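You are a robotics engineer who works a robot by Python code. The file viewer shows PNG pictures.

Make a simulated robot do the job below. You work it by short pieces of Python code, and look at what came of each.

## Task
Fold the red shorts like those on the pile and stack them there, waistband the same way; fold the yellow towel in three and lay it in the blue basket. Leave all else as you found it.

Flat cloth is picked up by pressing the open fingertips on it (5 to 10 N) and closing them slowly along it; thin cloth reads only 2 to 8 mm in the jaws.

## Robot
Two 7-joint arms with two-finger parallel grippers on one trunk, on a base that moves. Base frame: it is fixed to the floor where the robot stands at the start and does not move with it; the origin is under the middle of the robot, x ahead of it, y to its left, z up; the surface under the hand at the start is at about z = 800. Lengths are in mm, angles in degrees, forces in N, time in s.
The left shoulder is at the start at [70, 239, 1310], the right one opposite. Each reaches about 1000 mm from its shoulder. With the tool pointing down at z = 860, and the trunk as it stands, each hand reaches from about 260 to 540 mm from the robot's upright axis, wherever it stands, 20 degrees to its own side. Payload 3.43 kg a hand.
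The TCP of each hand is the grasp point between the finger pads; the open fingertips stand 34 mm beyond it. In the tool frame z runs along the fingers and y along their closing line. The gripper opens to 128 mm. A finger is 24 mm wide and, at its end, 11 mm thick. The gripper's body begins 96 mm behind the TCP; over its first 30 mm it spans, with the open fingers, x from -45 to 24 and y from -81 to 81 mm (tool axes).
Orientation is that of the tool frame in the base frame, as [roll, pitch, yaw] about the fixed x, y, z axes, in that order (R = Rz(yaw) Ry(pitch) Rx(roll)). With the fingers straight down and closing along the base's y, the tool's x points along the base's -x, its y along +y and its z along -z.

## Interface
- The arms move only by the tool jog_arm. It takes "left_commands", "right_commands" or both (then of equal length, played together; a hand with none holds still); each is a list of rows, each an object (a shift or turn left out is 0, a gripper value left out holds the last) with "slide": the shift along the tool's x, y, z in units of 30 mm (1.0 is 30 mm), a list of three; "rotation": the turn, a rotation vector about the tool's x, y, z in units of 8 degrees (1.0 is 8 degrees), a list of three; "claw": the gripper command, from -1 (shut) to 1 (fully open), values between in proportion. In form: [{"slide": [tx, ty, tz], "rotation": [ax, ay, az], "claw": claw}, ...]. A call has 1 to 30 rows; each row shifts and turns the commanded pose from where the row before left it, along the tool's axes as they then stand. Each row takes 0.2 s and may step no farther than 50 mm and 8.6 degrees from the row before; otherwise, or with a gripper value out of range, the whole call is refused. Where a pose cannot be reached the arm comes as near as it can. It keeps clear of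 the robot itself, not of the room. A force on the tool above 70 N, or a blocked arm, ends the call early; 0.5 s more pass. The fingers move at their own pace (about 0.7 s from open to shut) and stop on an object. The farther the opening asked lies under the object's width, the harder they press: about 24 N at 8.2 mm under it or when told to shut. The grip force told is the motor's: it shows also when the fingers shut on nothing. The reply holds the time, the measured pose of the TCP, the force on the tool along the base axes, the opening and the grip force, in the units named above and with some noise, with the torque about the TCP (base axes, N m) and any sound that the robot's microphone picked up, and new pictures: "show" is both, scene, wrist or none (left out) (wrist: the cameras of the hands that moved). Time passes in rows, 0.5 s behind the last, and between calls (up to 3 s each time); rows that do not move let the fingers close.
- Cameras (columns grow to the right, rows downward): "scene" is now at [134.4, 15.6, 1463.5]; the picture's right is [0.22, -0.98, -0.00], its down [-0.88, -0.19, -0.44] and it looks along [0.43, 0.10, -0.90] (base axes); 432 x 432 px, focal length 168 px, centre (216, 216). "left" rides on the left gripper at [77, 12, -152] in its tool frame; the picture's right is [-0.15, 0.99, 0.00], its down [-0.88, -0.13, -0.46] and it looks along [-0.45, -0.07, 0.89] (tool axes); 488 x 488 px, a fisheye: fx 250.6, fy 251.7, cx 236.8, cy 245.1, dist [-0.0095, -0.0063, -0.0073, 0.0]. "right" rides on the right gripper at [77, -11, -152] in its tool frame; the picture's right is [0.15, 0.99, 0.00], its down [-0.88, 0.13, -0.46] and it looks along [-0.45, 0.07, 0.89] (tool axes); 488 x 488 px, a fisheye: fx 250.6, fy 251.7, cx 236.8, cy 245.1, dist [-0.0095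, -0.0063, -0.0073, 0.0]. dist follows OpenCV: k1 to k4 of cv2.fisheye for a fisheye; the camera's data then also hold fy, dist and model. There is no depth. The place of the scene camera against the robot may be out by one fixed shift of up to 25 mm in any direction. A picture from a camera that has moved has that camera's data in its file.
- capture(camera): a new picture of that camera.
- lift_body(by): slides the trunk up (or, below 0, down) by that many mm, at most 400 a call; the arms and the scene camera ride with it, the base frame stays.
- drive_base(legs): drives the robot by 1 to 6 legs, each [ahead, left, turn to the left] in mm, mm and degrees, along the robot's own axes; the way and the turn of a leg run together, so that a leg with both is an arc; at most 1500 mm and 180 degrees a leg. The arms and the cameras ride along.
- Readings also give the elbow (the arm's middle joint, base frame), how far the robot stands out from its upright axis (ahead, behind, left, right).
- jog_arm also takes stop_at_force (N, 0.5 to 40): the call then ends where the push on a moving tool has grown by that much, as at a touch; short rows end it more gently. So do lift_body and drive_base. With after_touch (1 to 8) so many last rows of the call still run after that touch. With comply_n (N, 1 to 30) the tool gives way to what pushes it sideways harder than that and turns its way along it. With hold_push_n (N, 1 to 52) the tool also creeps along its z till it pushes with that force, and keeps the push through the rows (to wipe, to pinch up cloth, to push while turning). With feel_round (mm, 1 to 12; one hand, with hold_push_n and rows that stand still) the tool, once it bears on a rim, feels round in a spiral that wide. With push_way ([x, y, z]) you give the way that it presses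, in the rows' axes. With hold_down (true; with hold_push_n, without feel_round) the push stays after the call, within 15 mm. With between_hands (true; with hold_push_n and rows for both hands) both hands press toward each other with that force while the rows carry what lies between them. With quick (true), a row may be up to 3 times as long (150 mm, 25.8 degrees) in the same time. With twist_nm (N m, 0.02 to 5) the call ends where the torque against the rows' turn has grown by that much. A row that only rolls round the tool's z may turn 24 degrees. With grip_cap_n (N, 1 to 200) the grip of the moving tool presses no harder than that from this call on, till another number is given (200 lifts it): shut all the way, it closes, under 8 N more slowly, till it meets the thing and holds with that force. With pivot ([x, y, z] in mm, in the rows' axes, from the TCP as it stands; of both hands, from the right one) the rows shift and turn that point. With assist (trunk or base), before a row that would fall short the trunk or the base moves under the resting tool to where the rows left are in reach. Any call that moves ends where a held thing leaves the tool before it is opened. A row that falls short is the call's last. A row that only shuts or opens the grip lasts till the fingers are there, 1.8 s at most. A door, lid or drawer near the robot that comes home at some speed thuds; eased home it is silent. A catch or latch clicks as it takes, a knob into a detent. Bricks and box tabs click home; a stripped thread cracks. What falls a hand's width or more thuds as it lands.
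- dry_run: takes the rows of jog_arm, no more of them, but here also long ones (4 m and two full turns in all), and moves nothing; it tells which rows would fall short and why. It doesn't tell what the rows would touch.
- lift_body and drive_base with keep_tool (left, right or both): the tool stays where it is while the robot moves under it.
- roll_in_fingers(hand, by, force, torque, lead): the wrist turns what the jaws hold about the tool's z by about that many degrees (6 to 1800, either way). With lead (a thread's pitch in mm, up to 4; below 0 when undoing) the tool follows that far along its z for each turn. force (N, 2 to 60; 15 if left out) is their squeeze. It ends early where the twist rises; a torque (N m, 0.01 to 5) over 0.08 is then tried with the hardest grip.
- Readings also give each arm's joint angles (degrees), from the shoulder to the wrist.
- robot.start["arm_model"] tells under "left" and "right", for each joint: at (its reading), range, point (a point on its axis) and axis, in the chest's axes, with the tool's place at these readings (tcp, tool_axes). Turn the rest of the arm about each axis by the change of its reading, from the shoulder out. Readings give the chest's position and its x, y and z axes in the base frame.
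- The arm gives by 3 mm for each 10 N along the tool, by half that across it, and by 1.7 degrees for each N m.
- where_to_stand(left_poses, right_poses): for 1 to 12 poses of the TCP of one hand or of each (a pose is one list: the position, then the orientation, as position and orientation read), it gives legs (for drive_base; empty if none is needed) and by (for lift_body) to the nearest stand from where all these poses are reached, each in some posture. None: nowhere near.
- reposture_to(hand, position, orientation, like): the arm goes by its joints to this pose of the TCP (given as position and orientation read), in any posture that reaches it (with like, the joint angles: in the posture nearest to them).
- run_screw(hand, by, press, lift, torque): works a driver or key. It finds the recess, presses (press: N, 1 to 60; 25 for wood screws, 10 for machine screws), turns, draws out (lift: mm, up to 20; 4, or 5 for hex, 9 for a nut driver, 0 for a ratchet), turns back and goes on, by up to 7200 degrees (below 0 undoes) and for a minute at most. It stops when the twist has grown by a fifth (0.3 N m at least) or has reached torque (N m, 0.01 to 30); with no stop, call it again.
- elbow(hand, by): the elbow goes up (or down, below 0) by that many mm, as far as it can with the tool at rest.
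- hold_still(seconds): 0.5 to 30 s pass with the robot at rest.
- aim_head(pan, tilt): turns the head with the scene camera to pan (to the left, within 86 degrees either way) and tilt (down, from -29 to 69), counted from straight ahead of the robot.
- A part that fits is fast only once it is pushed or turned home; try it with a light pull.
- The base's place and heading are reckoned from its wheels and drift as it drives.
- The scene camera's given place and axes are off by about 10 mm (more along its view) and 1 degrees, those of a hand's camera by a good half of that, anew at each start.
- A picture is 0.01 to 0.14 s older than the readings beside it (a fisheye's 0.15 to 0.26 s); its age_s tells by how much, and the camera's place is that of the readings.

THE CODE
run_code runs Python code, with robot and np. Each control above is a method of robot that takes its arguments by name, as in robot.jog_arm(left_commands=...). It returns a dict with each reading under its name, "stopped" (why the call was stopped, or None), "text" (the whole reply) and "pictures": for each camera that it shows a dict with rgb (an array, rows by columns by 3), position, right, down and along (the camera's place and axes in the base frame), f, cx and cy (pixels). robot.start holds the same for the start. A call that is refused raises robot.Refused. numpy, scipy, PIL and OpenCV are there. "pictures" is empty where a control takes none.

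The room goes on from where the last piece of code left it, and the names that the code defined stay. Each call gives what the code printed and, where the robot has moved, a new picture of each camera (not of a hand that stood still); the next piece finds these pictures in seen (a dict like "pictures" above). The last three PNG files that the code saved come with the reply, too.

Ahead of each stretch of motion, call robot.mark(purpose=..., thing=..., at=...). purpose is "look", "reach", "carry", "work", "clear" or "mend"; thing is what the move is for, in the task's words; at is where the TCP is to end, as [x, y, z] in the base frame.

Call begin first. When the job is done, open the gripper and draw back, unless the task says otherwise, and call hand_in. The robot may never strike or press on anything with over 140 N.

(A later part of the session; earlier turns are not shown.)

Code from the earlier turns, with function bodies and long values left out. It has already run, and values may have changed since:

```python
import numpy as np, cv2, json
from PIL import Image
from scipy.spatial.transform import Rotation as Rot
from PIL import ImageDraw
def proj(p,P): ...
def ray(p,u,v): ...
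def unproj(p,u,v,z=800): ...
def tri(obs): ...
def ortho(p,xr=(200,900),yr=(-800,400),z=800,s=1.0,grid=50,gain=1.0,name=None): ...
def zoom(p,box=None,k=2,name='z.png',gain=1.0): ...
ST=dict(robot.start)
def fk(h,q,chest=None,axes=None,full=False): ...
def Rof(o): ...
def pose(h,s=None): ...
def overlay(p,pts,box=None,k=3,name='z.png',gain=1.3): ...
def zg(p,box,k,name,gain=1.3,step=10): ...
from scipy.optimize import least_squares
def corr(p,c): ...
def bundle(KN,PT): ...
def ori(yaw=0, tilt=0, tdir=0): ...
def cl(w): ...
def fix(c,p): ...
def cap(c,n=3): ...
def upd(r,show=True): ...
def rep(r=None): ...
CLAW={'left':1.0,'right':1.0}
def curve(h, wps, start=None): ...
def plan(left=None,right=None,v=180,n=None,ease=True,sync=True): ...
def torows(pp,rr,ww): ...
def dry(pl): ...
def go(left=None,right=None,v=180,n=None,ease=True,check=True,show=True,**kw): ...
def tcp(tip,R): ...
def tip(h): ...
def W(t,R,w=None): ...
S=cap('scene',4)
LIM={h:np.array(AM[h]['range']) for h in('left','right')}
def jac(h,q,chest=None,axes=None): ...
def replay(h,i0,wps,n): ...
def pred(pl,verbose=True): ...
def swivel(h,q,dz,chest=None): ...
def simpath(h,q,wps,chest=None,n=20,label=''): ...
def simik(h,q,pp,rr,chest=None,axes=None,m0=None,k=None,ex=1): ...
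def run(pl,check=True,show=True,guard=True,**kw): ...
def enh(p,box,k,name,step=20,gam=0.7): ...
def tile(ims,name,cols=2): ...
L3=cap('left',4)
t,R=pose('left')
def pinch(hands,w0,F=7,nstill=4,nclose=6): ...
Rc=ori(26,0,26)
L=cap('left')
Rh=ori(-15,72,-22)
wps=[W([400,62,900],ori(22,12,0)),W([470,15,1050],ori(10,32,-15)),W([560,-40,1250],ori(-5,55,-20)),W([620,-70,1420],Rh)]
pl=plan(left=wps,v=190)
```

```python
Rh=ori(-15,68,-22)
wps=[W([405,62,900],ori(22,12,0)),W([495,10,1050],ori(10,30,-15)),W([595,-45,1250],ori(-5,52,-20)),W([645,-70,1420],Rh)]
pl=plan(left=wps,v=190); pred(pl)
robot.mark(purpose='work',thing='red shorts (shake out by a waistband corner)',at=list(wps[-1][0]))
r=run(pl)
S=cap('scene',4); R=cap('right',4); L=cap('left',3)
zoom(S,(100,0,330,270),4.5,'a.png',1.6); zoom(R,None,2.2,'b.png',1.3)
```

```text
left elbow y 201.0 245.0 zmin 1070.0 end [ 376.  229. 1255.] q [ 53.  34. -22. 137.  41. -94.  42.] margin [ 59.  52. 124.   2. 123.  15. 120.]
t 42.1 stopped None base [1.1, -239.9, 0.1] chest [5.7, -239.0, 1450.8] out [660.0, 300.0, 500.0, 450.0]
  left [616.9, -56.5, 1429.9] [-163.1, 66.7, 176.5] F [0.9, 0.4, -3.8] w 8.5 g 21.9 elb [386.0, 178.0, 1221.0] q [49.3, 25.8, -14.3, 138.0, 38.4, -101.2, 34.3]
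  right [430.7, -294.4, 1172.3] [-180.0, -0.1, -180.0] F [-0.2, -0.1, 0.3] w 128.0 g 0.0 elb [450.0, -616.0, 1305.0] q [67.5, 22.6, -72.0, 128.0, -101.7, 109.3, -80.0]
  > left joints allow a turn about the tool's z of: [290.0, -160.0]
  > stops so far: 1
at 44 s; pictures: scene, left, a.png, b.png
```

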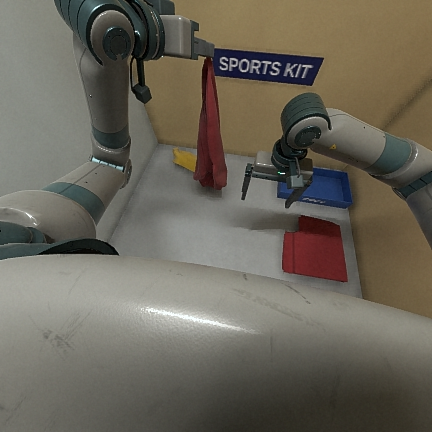

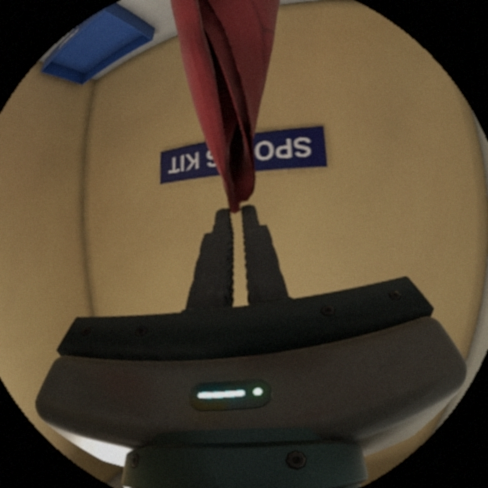

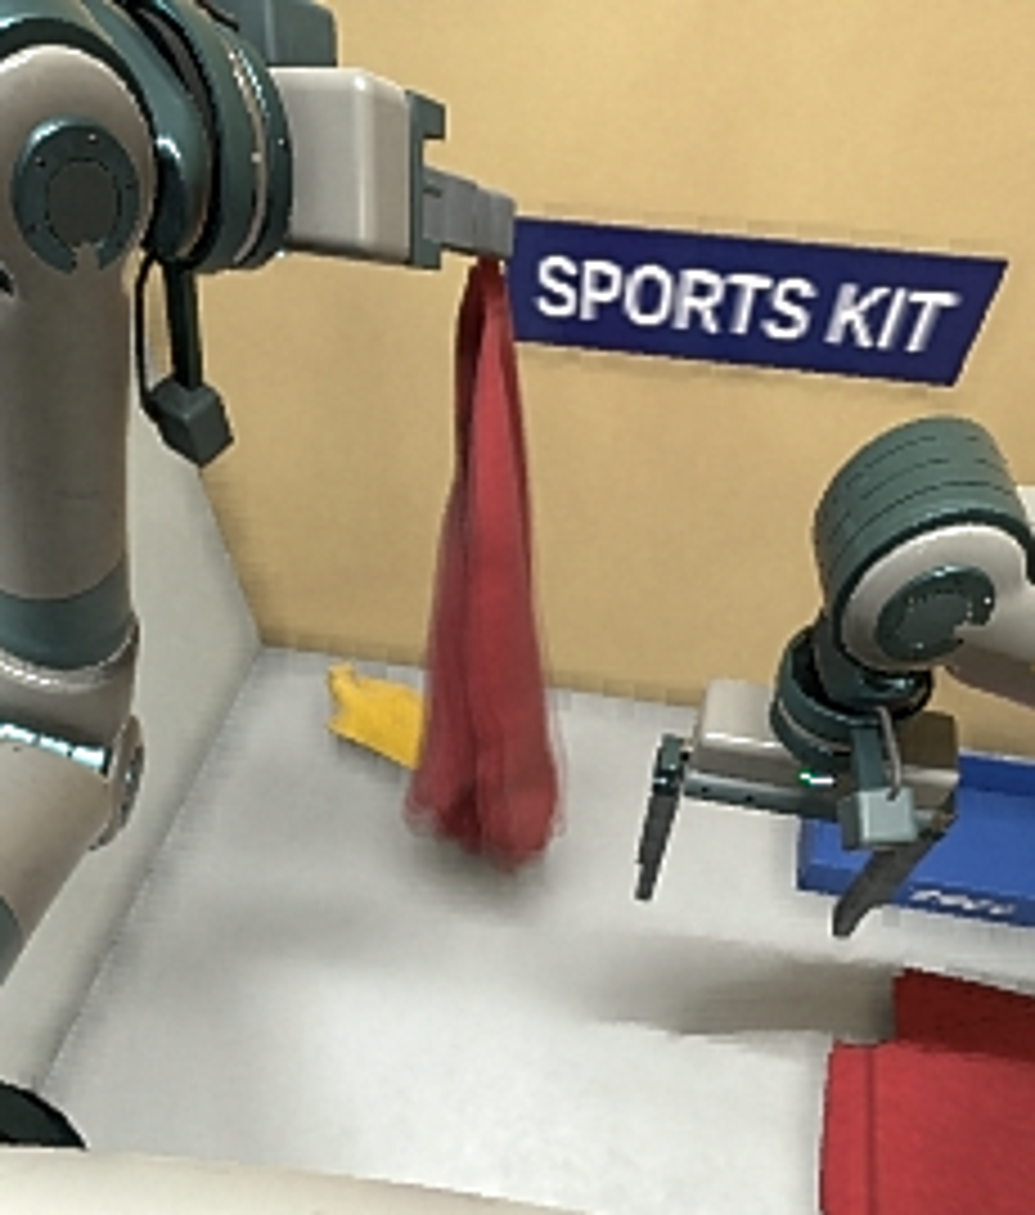

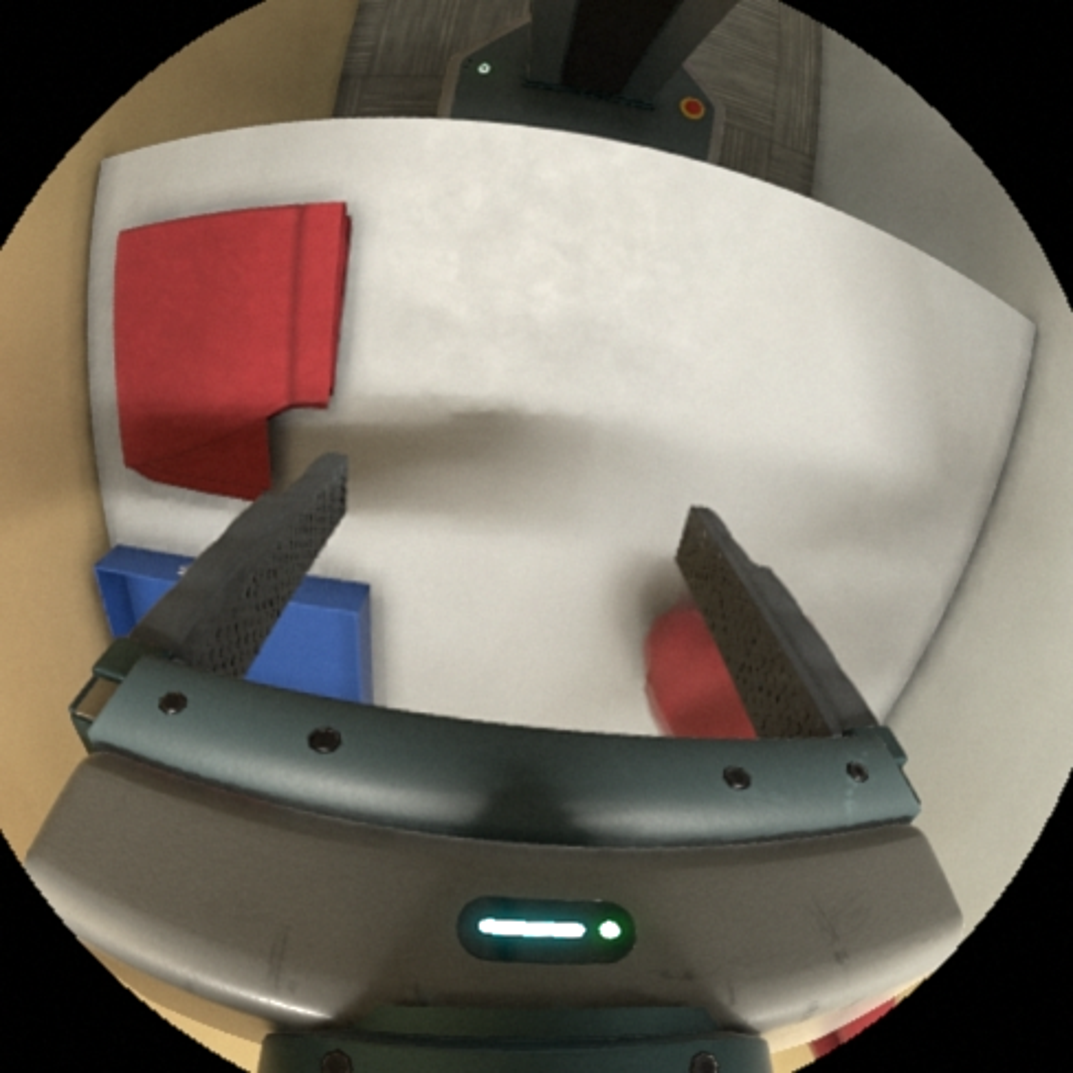

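```python
def view(p,C,size=(400,700),s=1.6,gain=1.5,grid=50,up=(0,0,1),normal=None):
    # picture rectified on a vertical plane through C that faces the camera
    C=np.array(C,float); n=C-p['position'] if normal is None else np.array(normal,float); n=np.array(n,float); n[2]=0; n/=np.linalg.norm(n)
    rt=np.cross(n,[0,0,1]); a=np.arange(-size[0]/2,size[0]/2,1/s); b=np.arange(size[1]/2,-size[1]/2,-1/s)
    B,A=np.meshgrid(b,a,indexing='ij'); X=C+A[...,None]*rt+B[...,None]*np.array([0,0,1.])
    uv=proj(p,X).astype(np.float32); im=cv2.remap(np.ascontiguousarray(p['rgb']),uv[...,0],uv[...,1],cv2.INTER_CUBIC)
    I=Image.fromarray(np.clip(im*float(gain),0,255).astype(np.uint8)); d=ImageDraw.Draw(I,'RGBA')
    for z in range(int(np.ceil((C[2]-size[1]/2)/grid)*grid),int(C[2]+size[1]/2),grid):
        r=(C[2]+size[1]/2-z)*s; d.line([(0,r),(I.width,r)],fill=(0,255,255,45)); d.text((2,r),str(z),fill=(0,0,255,255))
    return I
S=cap('scene',1); L=cap('left',1); R=cap('right',1); S_b=cap('scene',1)
C=tip('left')*[1,1,0]+[0,0,1110]
tile([view(S,C,gain=2),view(S_b,C,gain=2)],'a.png'); enh(S,(180,45,245,205),7,'b.png',10); enh(L,(150,0,310,230),4.5,'c.png')
print(robot.capture(camera='scene')['text'])
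```

```text
taken
at 49 s; pictures: a.png, b.png, c.png
```

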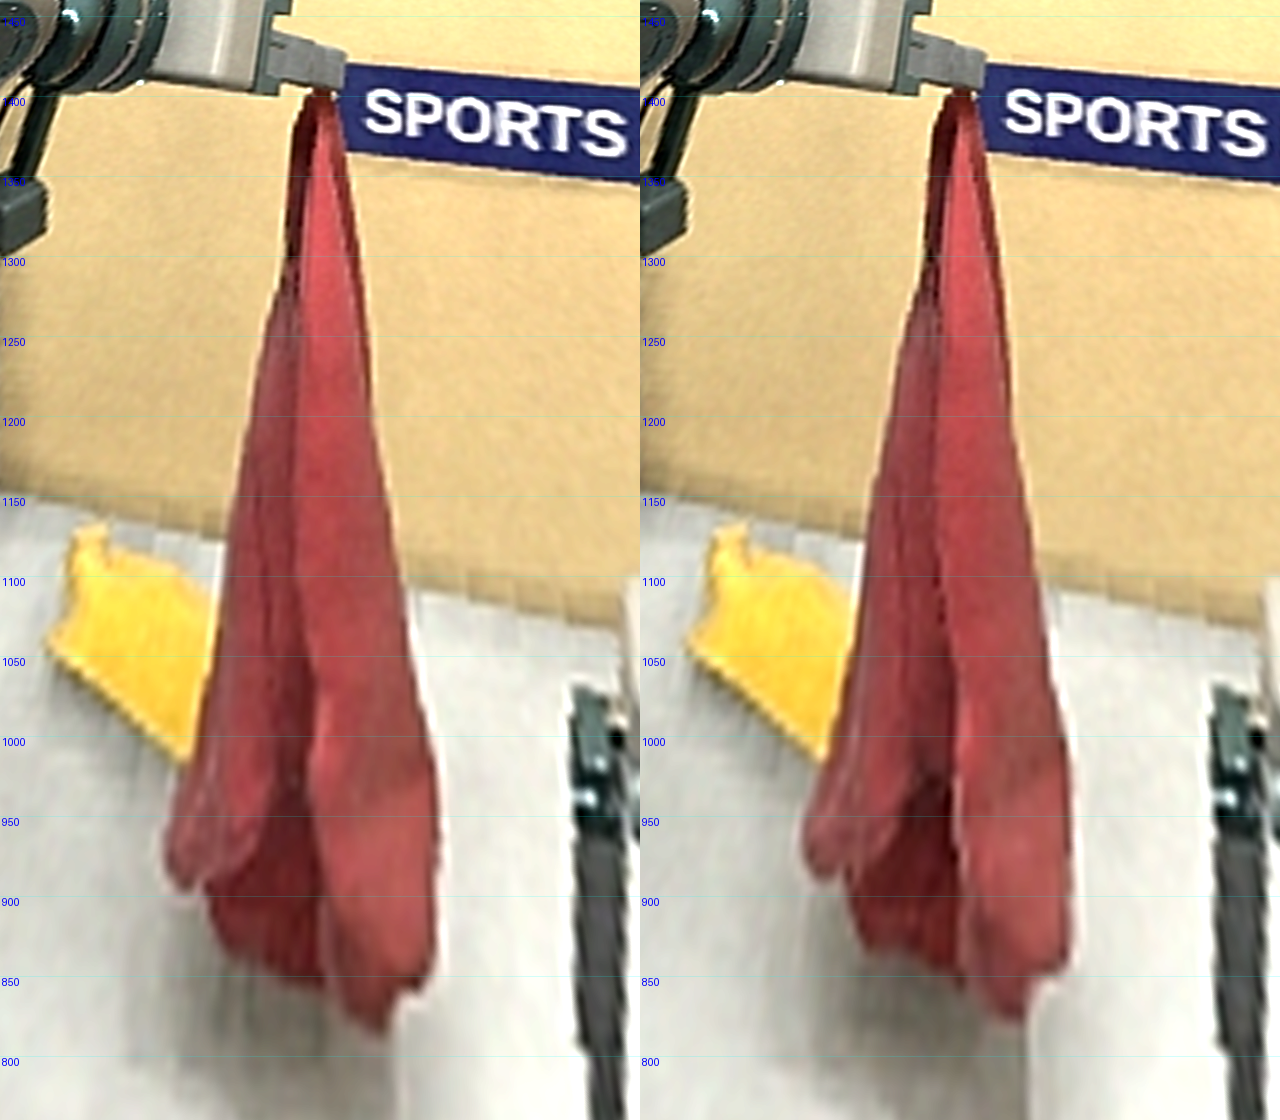

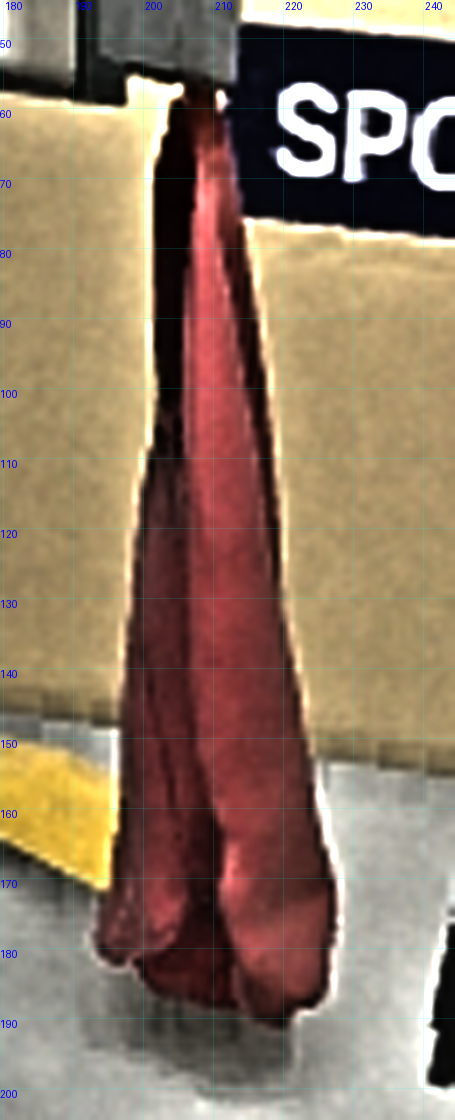

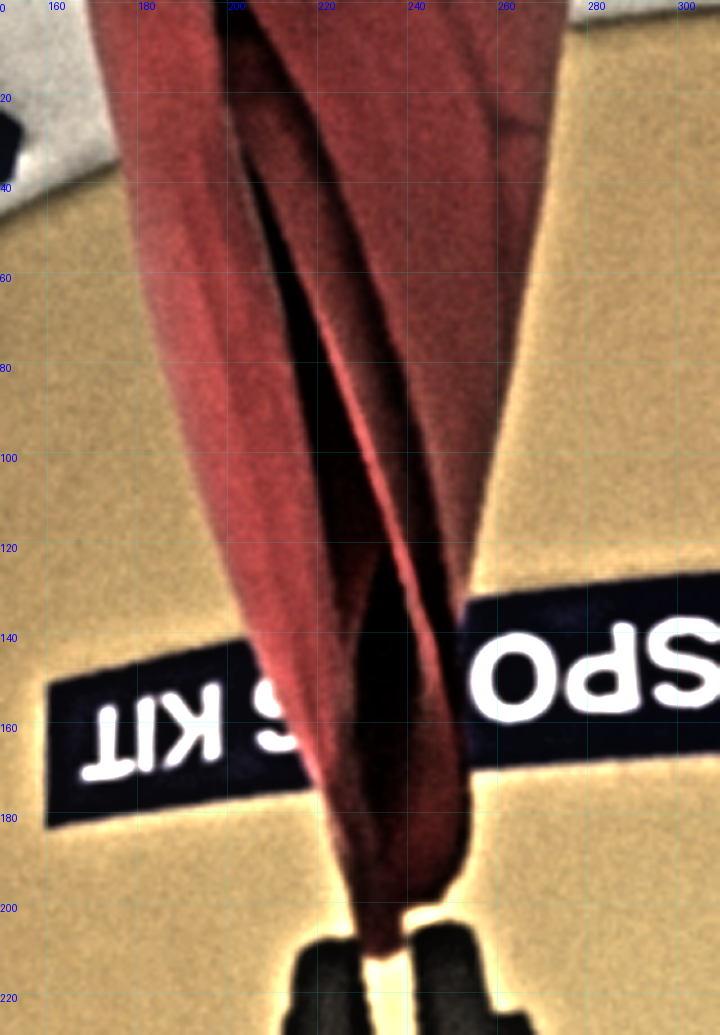

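```python
for tp,Rr,wid in [([510,-200,1060],ori(42,65,42),60),([490,-170,1050],ori(35,60,35),60),([520,-230,1060],ori(52,65,52),60)]:
    pl=plan(right=[W(tp,Rr,wid)],v=190); pred(pl); print(dry(pl))
```

```text
right elbow y -700.0 -620.0 zmin 1184.0 end [ 321. -700. 1184.] q [  43.   36.  -91.  130. -195.   57. -112.] margin [ 98.  47.  47.   5. -31.  10.  60.]
right hand would fall short: row 9, 10, 11, 12, 13 (row 9: joint 5 at its end (1 is at the shoulder); short by 7.0 mm and 4.0 degrees; another posture of the arm reaches the last pose; with assist the robot looks for a place from which the rows are in reach)
right elbow y -618.0 -600.0 zmin 1262.0 end [ 435. -600. 1262.] q [  65.   21. -117.  131. -193.   81.  -85.] margin [ 97.  44.  30.   6. -29.  10.  86.]
right hand would fall short: row 9, 10, 11, 12 (row 9: joint 5 at its end (1 is at the shoulder); short by 11.0 mm and 5.0 degrees; another posture of the arm reaches the last pose; with assist the robot looks for a place from which the rows are in reach)
right elbow y -746.0 -622.0 zmin 1172.0 end [ 260. -743. 1172.] q [  32.   42.  -72.  127. -173.   38. -139.] margin [ 98.  47.  56.   5. -12.  10.  33.]
every row is in reach
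at 51 s; pictures: scene
```

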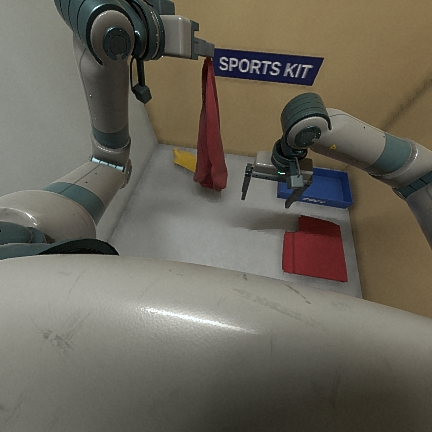

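```python
def ik(h,p,R,q0,ey=None,chest=None):
    def f(q):
        pp,T,pts,ax=fk(h,q,chest,None,True)
        r=list((pp-p))+list(np.degrees(Rot.from_matrix(R@T.T).as_rotvec())*4)+list((q-q0)*0.003)
        if ey is not None: r.append((pts[3][1]-ey)*0.1)
        return r
    s=least_squares(f,np.clip(q0,LIM[h][:,0]+1.1,LIM[h][:,1]-1.1),bounds=(LIM[h][:,0]+1,LIM[h][:,1]-1))
    return s.x,np.abs(s.fun[:6]).max(),fk(h,s.x,chest,None,True)[2][3]
Rr=ori(45,62,45); tp=[510,-215,1065]
for ey in(-580,-620,-660):
    q,e,el=ik('right',tcp(tp,Rr),Rr,np.array([20,20,-20,120,30,-60,30.]),ey); print(q.round(),e,el.round())
q,e,el=ik('right',tcp(tp,Rr),Rr,np.array([20,20,-20,120,30,-60,30.]),-620)
q0=np.array(ST['right_joint angles'])
for u in np.linspace(0,1,11):
    p,T,pts,ax=fk('right',q0+(q-q0)*u,full=True); print(round(u,1),'tip',(p+34*T[:,2]).round(),'wrist',pts[5].round(),'elbow',pts[3].round())
print(np.round(fk('left',ST['left_joint angles'],full=True)[2]))
```

```text
[  2.  16. -32. 131.  20. -61.  -2.] 7.750496523802998e-05 [ 114. -580. 1037.]
[  7.  22. -39. 131.  17. -58.   8.] 6.659892864458636e-05 [ 143. -620. 1053.]
[ 14.  28. -49. 131.  12. -55.  20.] 8.648795033024648e-05 [ 182. -660. 1079.]
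0.0 tip [ 426. -293. 1140.] wrist [ 426. -293. 1410.] elbow [ 450. -613. 1305.]
0.1 tip [ 337. -220. 1146.] wrist [ 424. -298. 1390.] elbow [ 433. -614. 1268.]
0.2 tip [ 268. -160. 1200.] wrist [ 421. -305. 1368.] elbow [ 413. -614. 1232.]
0.3 tip [ 239. -120. 1282.] wrist [ 417. -312. 1347.] elbow [ 388. -615. 1198.]
0.4 tip [ 259. -101. 1367.] wrist [ 411. -320. 1325.] elbow [ 361. -615. 1167.]
0.5 tip [ 324. -102. 1424.] wrist [ 405. -329. 1302.] elbow [ 330. -616. 1139.]
0.6 tip [ 412. -117. 1434.] wrist [ 396. -339. 1280.] elbow [ 297. -616. 1114.]
0.7 tip [ 497. -141. 1389.] wrist [ 385. -349. 1257.] elbow [ 261. -617. 1093.]
0.8 tip [ 552. -168. 1298.] wrist [ 373. -360. 1235.] elbow [ 223. -618. 1076.]
0.9 tip [ 558. -192. 1181.] wrist [ 358. -371. 1213.] elbow [ 184. -619. 1062.]
1.0 tip [ 510. -215. 1065.] wrist [ 341. -384. 1192.] elbow [ 143. -620. 1053.]
[[  70.  -74. 1451.]
 [  70.    2. 1451.]
 [ 158.   58. 1375.]
 [ 386.  181. 1221.]
 [ 415.  134. 1319.]
 [ 408.   26. 1521.]
 [ 456.    7. 1500.]]
at 51 s; pictures: none, as the robot has not moved
```

```python
qT=q.copy()
def jpath(h,qa,qb,n=10,pr=True):
    ps=[];Rs=[]
    for u in np.linspace(0,1,n+1):
        p,T,pts,ax=fk(h,qa+(qb-qa)*u,full=True); ps.append(p); Rs.append(T)
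        if pr: print(round(u,2),'tip',(p+34*T[:,2]).round(),'wrist',pts[5].round(),'elbow',pts[3].round(),'cam',(p+T@[77,0,-152]).round())
    return np.array(ps),Rot.from_matrix(np.array(Rs))
qA=np.array([15,18,-25,112,-101,25,-80.])
pp,rr=jpath('right',q0,qA); print(simik('right',q0,*jpath('right',q0,qA,20,False))[-1])
jpath('right',qA,qT);
```

```text
0.0 tip [ 426. -293. 1140.] wrist [ 426. -293. 1410.] elbow [ 450. -613. 1305.] cam [ 349. -293. 1326.]
0.1 tip [ 414. -240. 1136.] wrist [ 437. -297. 1399.] elbow [ 437. -611. 1273.] cam [ 353. -276. 1325.]
0.2 tip [ 408. -193. 1143.] wrist [ 448. -304. 1386.] elbow [ 421. -609. 1242.] cam [ 360. -263. 1326.]
0.3 tip [ 412. -152. 1159.] wrist [ 458. -313. 1370.] elbow [ 402. -607. 1212.] cam [ 371. -254. 1327.]
0.4 tip [ 424. -121. 1179.] wrist [ 468. -325. 1352.] elbow [ 381. -605. 1184.] cam [ 384. -251. 1328.]
0.5 tip [ 447. -102. 1202.] wrist [ 476. -338. 1330.] elbow [ 357. -603. 1158.] cam [ 401. -253. 1328.]
0.6 tip [ 479.  -97. 1223.] wrist [ 483. -354. 1306.] elbow [ 330. -602. 1133.] cam [ 420. -261. 1324.]
0.7 tip [ 516. -107. 1239.] wrist [ 487. -372. 1279.] elbow [ 302. -600. 1112.] cam [ 439. -275. 1316.]
0.8 tip [ 558. -131. 1247.] wrist [ 487. -392. 1249.] elbow [ 271. -599. 1092.] cam [ 458. -296. 1304.]
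0.9 tip [ 599. -170. 1245.] wrist [ 484. -413. 1218.] elbow [ 239. -598. 1076.] cam [ 474. -323. 1286.]
1.0 tip [ 635. -224. 1233.] wrist [ 477. -437. 1185.] elbow [ 205. -597. 1062.] cam [ 486. -355. 1263.]
(array([  16.54878147,   20.89569317,  -28.53876694,  112.00073555,
       -100.92283444,   21.0558588 ,  -78.04663313]), array([ 213.10367396, -615.87464026, 1070.98719386]))
0.0 tip [ 635. -224. 1233.] wrist [ 477. -437. 1185.] elbow [ 205. -597. 1062.] cam [ 486. -355. 1263.]
0.1 tip [ 625. -231. 1271.] wrist [ 464. -430. 1185.] elbow [ 199. -599. 1060.] cam [ 486. -376. 1283.]
0.2 tip [ 621. -246. 1297.] wrist [ 451. -423. 1185.] elbow [ 193. -601. 1059.] cam [ 493. -400. 1289.]
0.3 tip [ 624. -264. 1308.] wrist [ 438. -417. 1185.] elbow [ 187. -604. 1058.] cam [ 502. -421. 1279.]
0.4 tip [ 631. -280. 1302.] wrist [ 425. -411. 1185.] elbow [ 181. -606. 1057.] cam [ 510. -435. 1257.]
0.5 tip [ 637. -290. 1280.] wrist [ 412. -405. 1186.] elbow [ 174. -608. 1056.] cam [ 513. -439. 1225.]
0.6 tip [ 638. -291. 1246.] wrist [ 398. -400. 1186.] elbow [ 168. -611. 1055.] cam [ 507. -432. 1187.]
0.7 tip [ 629. -282. 1202.] wrist [ 384. -395. 1187.] elbow [ 162. -613. 1055.] cam [ 489. -417. 1149.]
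0.8 tip [ 606. -264. 1153.] wrist [ 370. -391. 1189.] elbow [ 156. -615. 1054.] cam [ 459. -397. 1117.]
0.9 tip [ 566. -240. 1106.] wrist [ 356. -387. 1190.] elbow [ 149. -618. 1053.] cam [ 417. -375. 1095.]
1.0 tip [ 510. -215. 1065.] wrist [ 341. -384. 1192.] elbow [ 143. -620. 1053.] cam [ 368. -357. 1084.]
at 51 s; pictures: none, as the robot has not moved
```

```python
qA=np.array([8,14,-2,118,-101,28,-80.])
pp,rr=jpath('right',q0,qA); 
pp,rr=jpath('right',q0,qA,18,False); pp=pp+(pose('right')[0]-pp[0])
o=simik('right',q0,pp,rr); print(o[-1], min(b[1] for a,b in o))
plA={'right':(pp,rr,np.linspace(1,cl(60),len(pp)))}; print(dry(plA)); print(np.linalg.norm(np.diff(pp,axis=0),axis=1).max(),np.degrees((rr[:-1].inv()*rr[1:]).magnitude()).max())
jpath('right',o[-1][0],qT);
```

```text
0.0 tip [ 426. -293. 1140.] wrist [ 426. -293. 1410.] elbow [ 450. -613. 1305.] cam [ 349. -293. 1326.]
0.1 tip [ 415. -234. 1147.] wrist [ 435. -300. 1408.] elbow [ 436. -609. 1269.] cam [ 352. -276. 1333.]
0.2 tip [ 412. -184. 1167.] wrist [ 446. -312. 1402.] elbow [ 418. -604. 1234.] cam [ 360. -266. 1343.]
0.3 tip [ 421. -146. 1196.] wrist [ 457. -328. 1392.] elbow [ 397. -600. 1201.] cam [ 373. -263. 1353.]
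0.4 tip [ 441. -124. 1231.] wrist [ 468. -348. 1378.] elbow [ 372. -597. 1170.] cam [ 389. -268. 1362.]
0.5 tip [ 472. -120. 1266.] wrist [ 477. -373. 1360.] elbow [ 343. -593. 1141.] cam [ 409. -282. 1367.]
0.6 tip [ 513. -135. 1295.] wrist [ 483. -401. 1337.] elbow [ 312. -590. 1115.] cam [ 430. -304. 1367.]
0.7 tip [ 557. -171. 1315.] wrist [ 485. -432. 1309.] elbow [ 278. -588. 1092.] cam [ 450. -336. 1360.]
0.8 tip [ 601. -227. 1322.] wrist [ 481. -465. 1278.] elbow [ 241. -585. 1072.] cam [ 466. -375. 1346.]
0.9 tip [ 637. -300. 1315.] wrist [ 471. -501. 1244.] elbow [ 201. -583. 1056.] cam [ 476. -421. 1325.]
1.0 tip [ 660. -388. 1295.] wrist [ 452. -538. 1209.] elbow [ 160. -580. 1044.] cam [ 477. -472. 1299.]
(array([   9.34765065,   24.58270961,  -11.72409981,  118.00266707,
       -102.82655975,   15.08593602,  -72.60043414]), array([ 165.25168704, -649.7934708 , 1069.91107616])) -652.7120138139849
every row is in reach
49.1245607757863 8.406551516938256
0.0 tip [ 660. -388. 1295.] wrist [ 452. -538. 1209.] elbow [ 165. -650. 1070.] cam [ 477. -472. 1299.]
0.1 tip [ 647. -380. 1319.] wrist [ 445. -520. 1206.] elbow [ 163. -647. 1068.] cam [ 475. -485. 1311.]
0.2 tip [ 640. -381. 1333.] wrist [ 436. -502. 1203.] elbow [ 162. -644. 1066.] cam [ 479. -499. 1309.]
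0.3 tip [ 640. -383. 1332.] wrist [ 427. -485. 1201.] elbow [ 160. -641. 1065.] cam [ 488. -510. 1294.]
0.4 tip [ 644. -383. 1317.] wrist [ 417. -468. 1198.] elbow [ 157. -638. 1063.] cam [ 497. -511. 1267.]
0.5 tip [ 648. -376. 1289.] wrist [ 406. -452. 1196.] elbow [ 155. -635. 1061.] cam [ 502. -502. 1231.]
0.6 tip [ 647. -359. 1249.] wrist [ 394. -437. 1195.] elbow [ 153. -632. 1059.] cam [ 499. -483. 1191.]
0.7 tip [ 636. -332. 1202.] wrist [ 382. -422. 1193.] elbow [ 151. -629. 1058.] cam [ 484. -454. 1153.]
0.8 tip [ 611. -297. 1152.] wrist [ 369. -409. 1192.] elbow [ 148. -626. 1056.] cam [ 456. -420. 1120.]
0.9 tip [ 569. -256. 1105.] wrist [ 355. -396. 1192.] elbow [ 146. -623. 1055.] cam [ 416. -386. 1096.]
1.0 tip [ 510. -215. 1065.] wrist [ 341. -384. 1192.] elbow [ 143. -620. 1053.] cam [ 368. -357. 1084.]
at 51 s; pictures: scene
```

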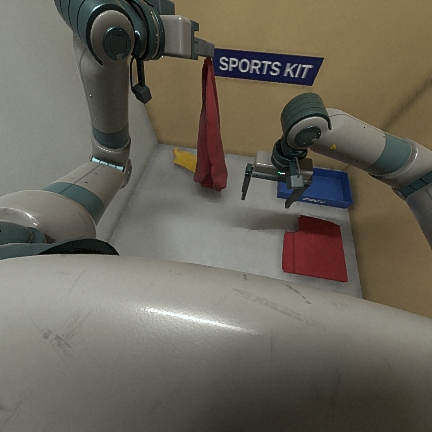

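```python
def eul(R): return [float(a) for a in Rot.from_matrix(R).as_euler('xyz',degrees=True)]
robot.mark(purpose='reach',thing='red shorts, second waistband corner',at=list(tcp(tp,Rr)))
r=run(plA)
if not r['stopped']:
    r=upd(robot.reposture_to(hand='right',position=[float(a) for a in tcp(tp,Rr)],orientation=eul(Rr),like=[float(a) for a in qT]))
R=cap('right',2); S=cap('scene',2)
I=zoom(R,None,2.5,'a.png',1.4).rotate(180); I.save('a.png')
```

```text
t 56.3 stopped None base [1.1, -239.9, 0.1] chest [4.8, -239.7, 1449.4] out [690.0, 300.0, 490.0, 500.0]
  left [616.3, -57.5, 1429.7] [-163.2, 66.7, 176.4] F [0.7, 1.0, -3.3] w 8.5 g 22.0 elb [387.0, 178.0, 1221.0] q [49.5, 25.7, -14.3, 137.9, 38.4, -101.3, 34.3]
  right [637.8, -408.5, 1282.2] [56.1, -55.2, 154.7] F [1.5, 4.9, 2.7] w 60.0 g 0.0 elb [168.0, -662.0, 1074.0] q [9.9, 26.3, -13.5, 118.2, -104.8, 12.8, -69.6]
  > right joints allow a turn about the tool's z of: [250.0, -160.0]
  > stops so far: 1
t 60.8 stopped None base [1.1, -239.9, 0.1] chest [4.7, -239.5, 1450.3] out [660.0, 300.0, 490.0, 530.0]
  left [616.2, -57.2, 1429.7] [-163.2, 66.7, 176.5] F [1.0, 0.7, -3.5] w 8.5 g 21.8 elb [386.0, 178.0, 1221.0] q [49.3, 25.7, -14.3, 137.9, 38.3, -101.2, 34.3]
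  right [488.7, -235.8, 1081.0] [179.9, 62.0, -135.2] F [0.9, 2.7, 2.0] w 60.0 g 0.0 elb [223.0, -691.0, 1110.0] q [21.8, 33.3, -60.2, 131.4, 6.2, -54.0, 33.7]
  > stops so far: 1
at 61 s; pictures: scene, right, a.png
```

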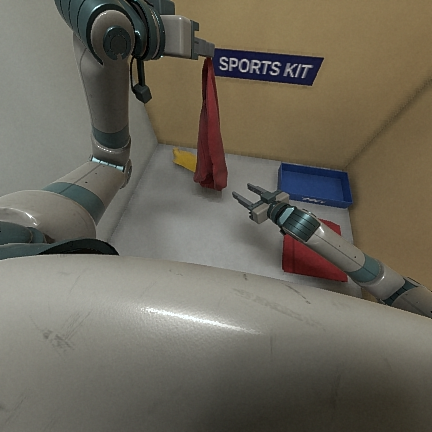

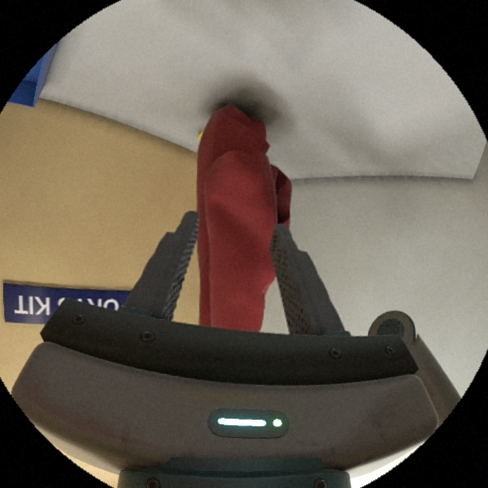

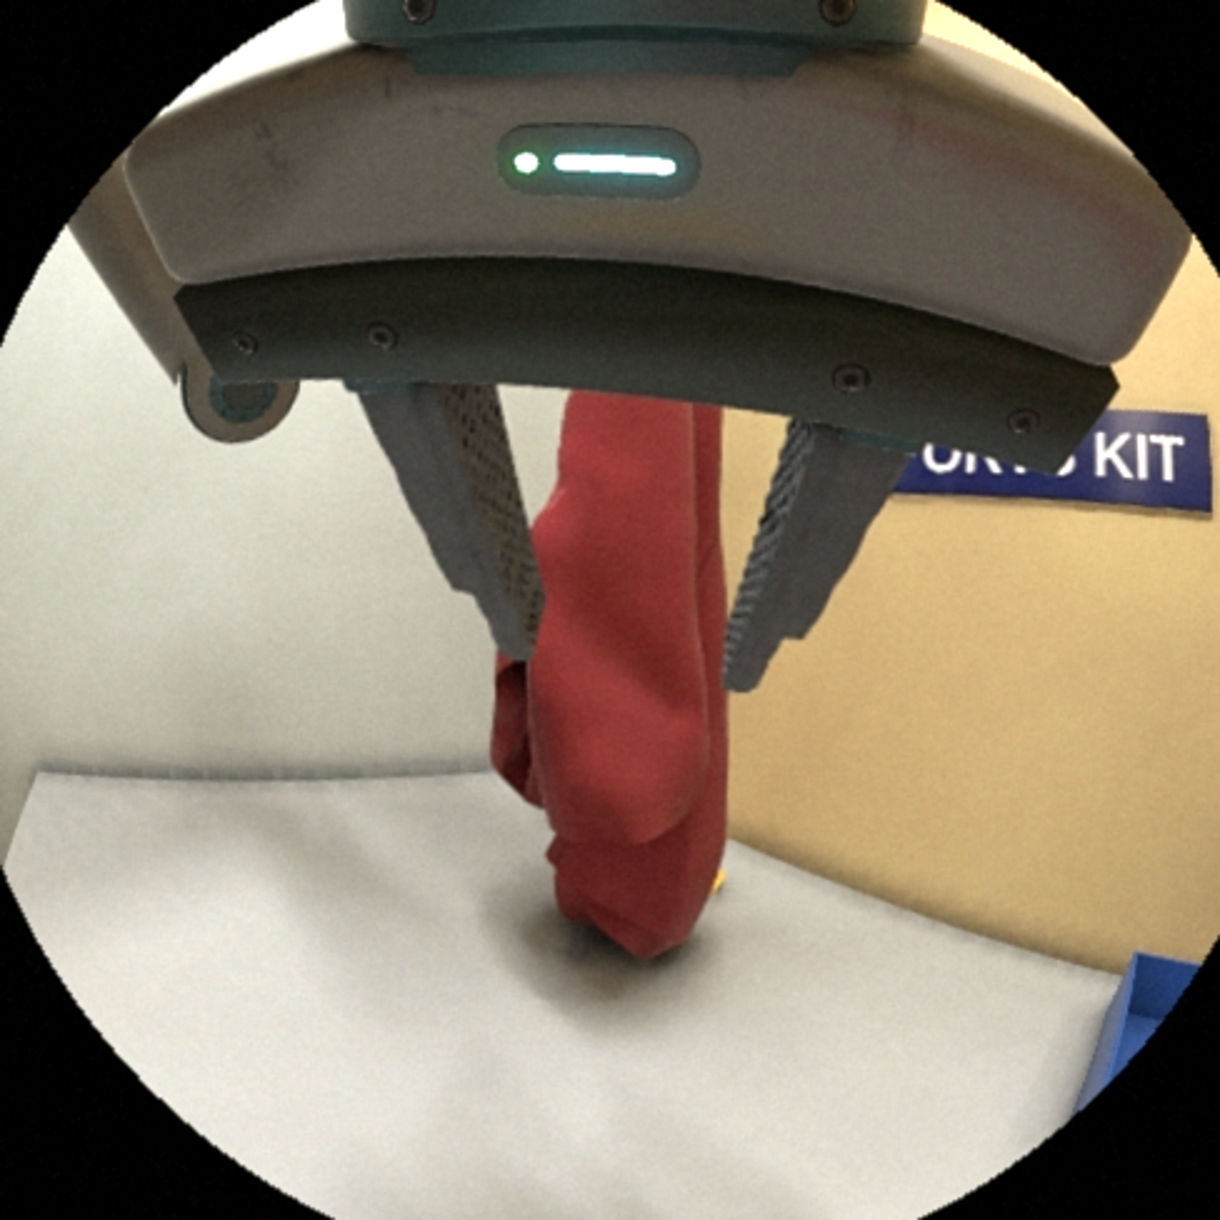

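```python
R=cap('right',3); S=cap('scene',3); L=cap('left',2)
enh(R,(180,85,310,335),4.5,'a.png',10); enh(S,(180,120,245,200),12,'b.png',10)
print(tri([(S,196,182),(R,278,167)]),tri([(S,218,190),(R,230,105)]),tri([(S,218,190),(R,236,151)]))
```

```text
(array([623.32866732,  11.10867615, 914.70768539]), [np.float64(5.230773310547057), np.float64(5.230773310546993)]) (array([660.49744211, -97.93451263, 827.8300925 ]), [np.float64(7.306239333597337), np.float64(7.30623933359713)]) (array([ 596.35658024, -118.31086358,  936.29591642]), [np.float64(16.940445380280035), np.float64(16.940445380279904)])
at 61 s; pictures: a.png, b.png
```

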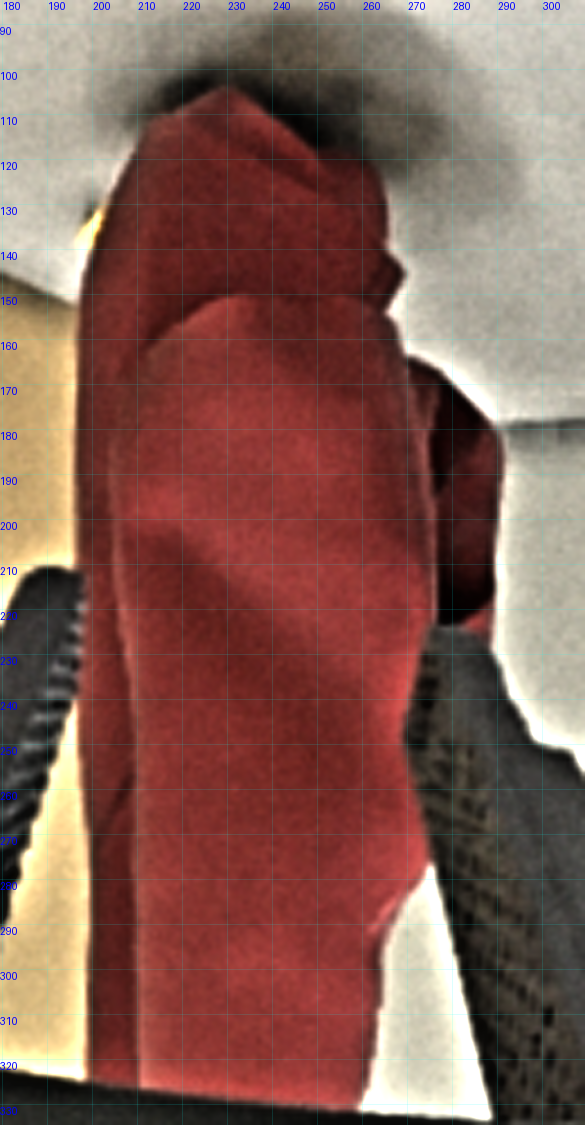

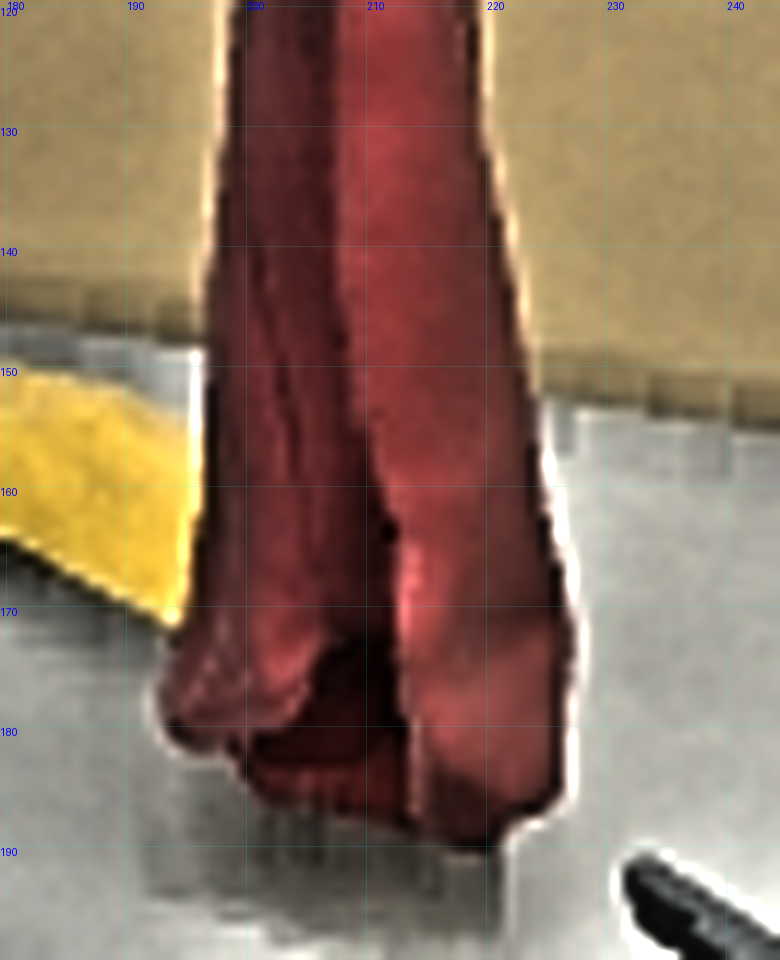

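```python
Rr=ori(12,66,12)
pl=plan(right=[W([495,-130,1050],ori(30,64,30),60),W([495,-25,1030],Rr,70)],v=170); pred(pl); print(dry(pl))
robot.mark(purpose='reach',thing='red shorts, second waistband corner',at=list(tcp([495,-25,1030],Rr)))
r=run(pl)
R=cap('right',3); S=cap('scene',2)
I=zoom(R,(120,40,360,340),4,'a.png',1.8).rotate(180); I.save('a.png')
```

```text
right elbow y -674.0 -372.0 zmin 1027.0 end [ 125. -372. 1038.] q [  6. -10. -66. 102. -51. -72.  53.] margin [ 71.  13.  81.  13. 113.  43. 119.]
every row is in reach
t 64.1 stopped None base [1.1, -239.9, 0.1] chest [4.4, -237.6, 1450.6] out [660.0, 300.0, 500.0, 300.0]
  left [616.2, -56.3, 1429.5] [-163.1, 66.7, 176.5] F [0.4, 0.8, -3.3] w 8.5 g 22.2 elb [386.0, 178.0, 1221.0] q [49.4, 25.7, -14.5, 137.9, 38.2, -101.2, 34.3]
  right [464.6, -31.7, 1043.5] [-179.3, 66.1, -167.2] F [1.5, 3.2, 1.7] w 70.0 g 0.0 elb [221.0, -405.0, 1056.0] q [20.3, -5.7, -80.4, 101.8, -42.3, -84.9, 65.6]
  > right joints allow a turn about the tool's z of: [0.0, -220.0]
  > stops so far: 1
at 65 s; pictures: scene, right, a.png
```

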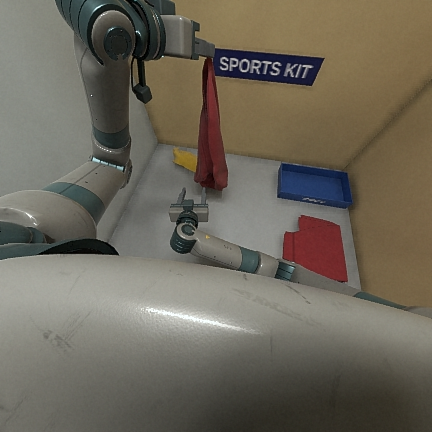

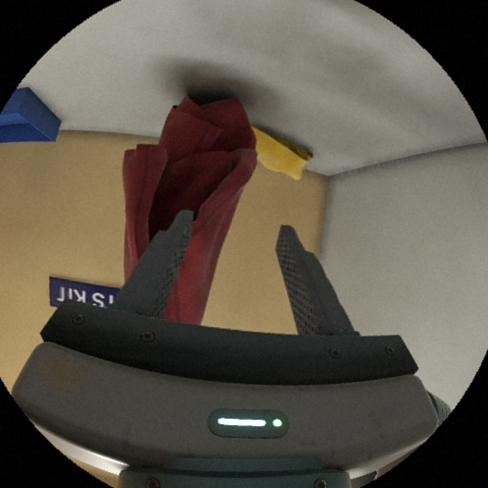

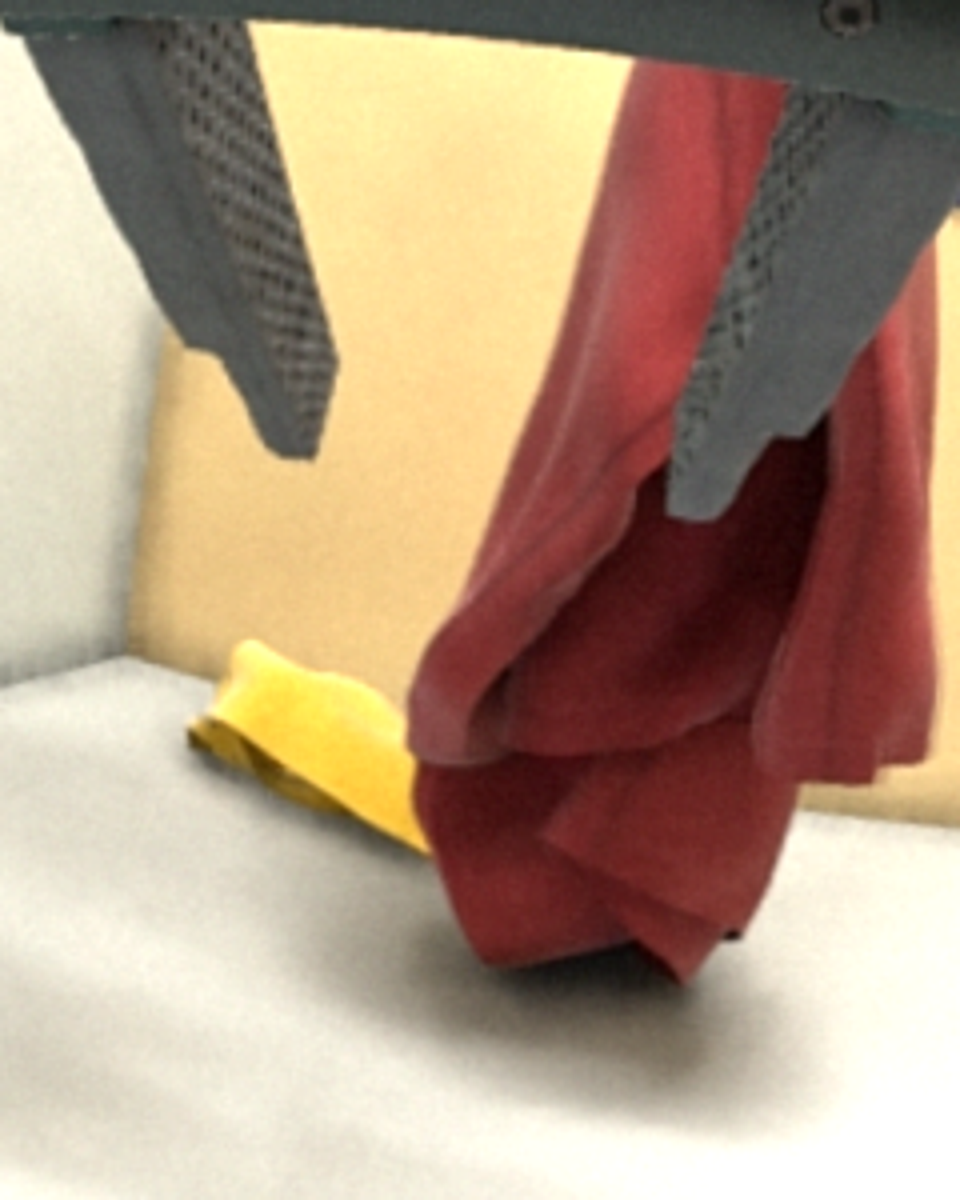

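```python
def lum(p,box,k,name,sig=6,amp=3.0,rot=False,step=10):
    im=p['rgb'].astype(np.float32)[box[1]:box[3],box[0]:box[2],0]
    g=np.log(cv2.GaussianBlur(cv2.resize(im,None,fx=k,fy=k,interpolation=cv2.INTER_CUBIC),(0,0),0.5*k).clip(1,255)+8); b=cv2.GaussianBlur(g,(0,0),sig*k)
    o=np.clip(128+255*(amp*0.5*(g-b)+0.2*(b-4.5)),0,255).astype(np.uint8)
    if rot: o=o[::-1,::-1]
    I=Image.fromarray(o).convert('RGB'); d=ImageDraw.Draw(I,'RGBA')
    for u in range(int(np.ceil(box[0]/step)*step),box[2],step):
        x=(u+.5-box[0])*k; x=I.width-x if rot else x; d.line([(x,0),(x,12)],fill=(0,255,255,255)); d.text((x+1,0),str(u),fill=(0,0,255,255))
    for v in range(int(np.ceil(box[1]/step)*step),box[3],step):
        y=(v+.5-box[1])*k; y=I.height-y if rot else y; d.line([(0,y),(12,y)],fill=(0,255,255,255)); d.text((0,y),str(v),fill=(0,0,255,255))
    I.save(name); return I
R4=cap('right',12); L4=cap('left',10); S4=cap('scene',10)
lum(R4,(105,85,270,330),5,'a.png',rot=True); lum(L4,(150,0,300,220),5,'b.png',rot=True); lum(S4,(180,50,240,195),8,'c.png',sig=4)
```

```text
at 66 s; pictures: a.png, b.png, c.png
```

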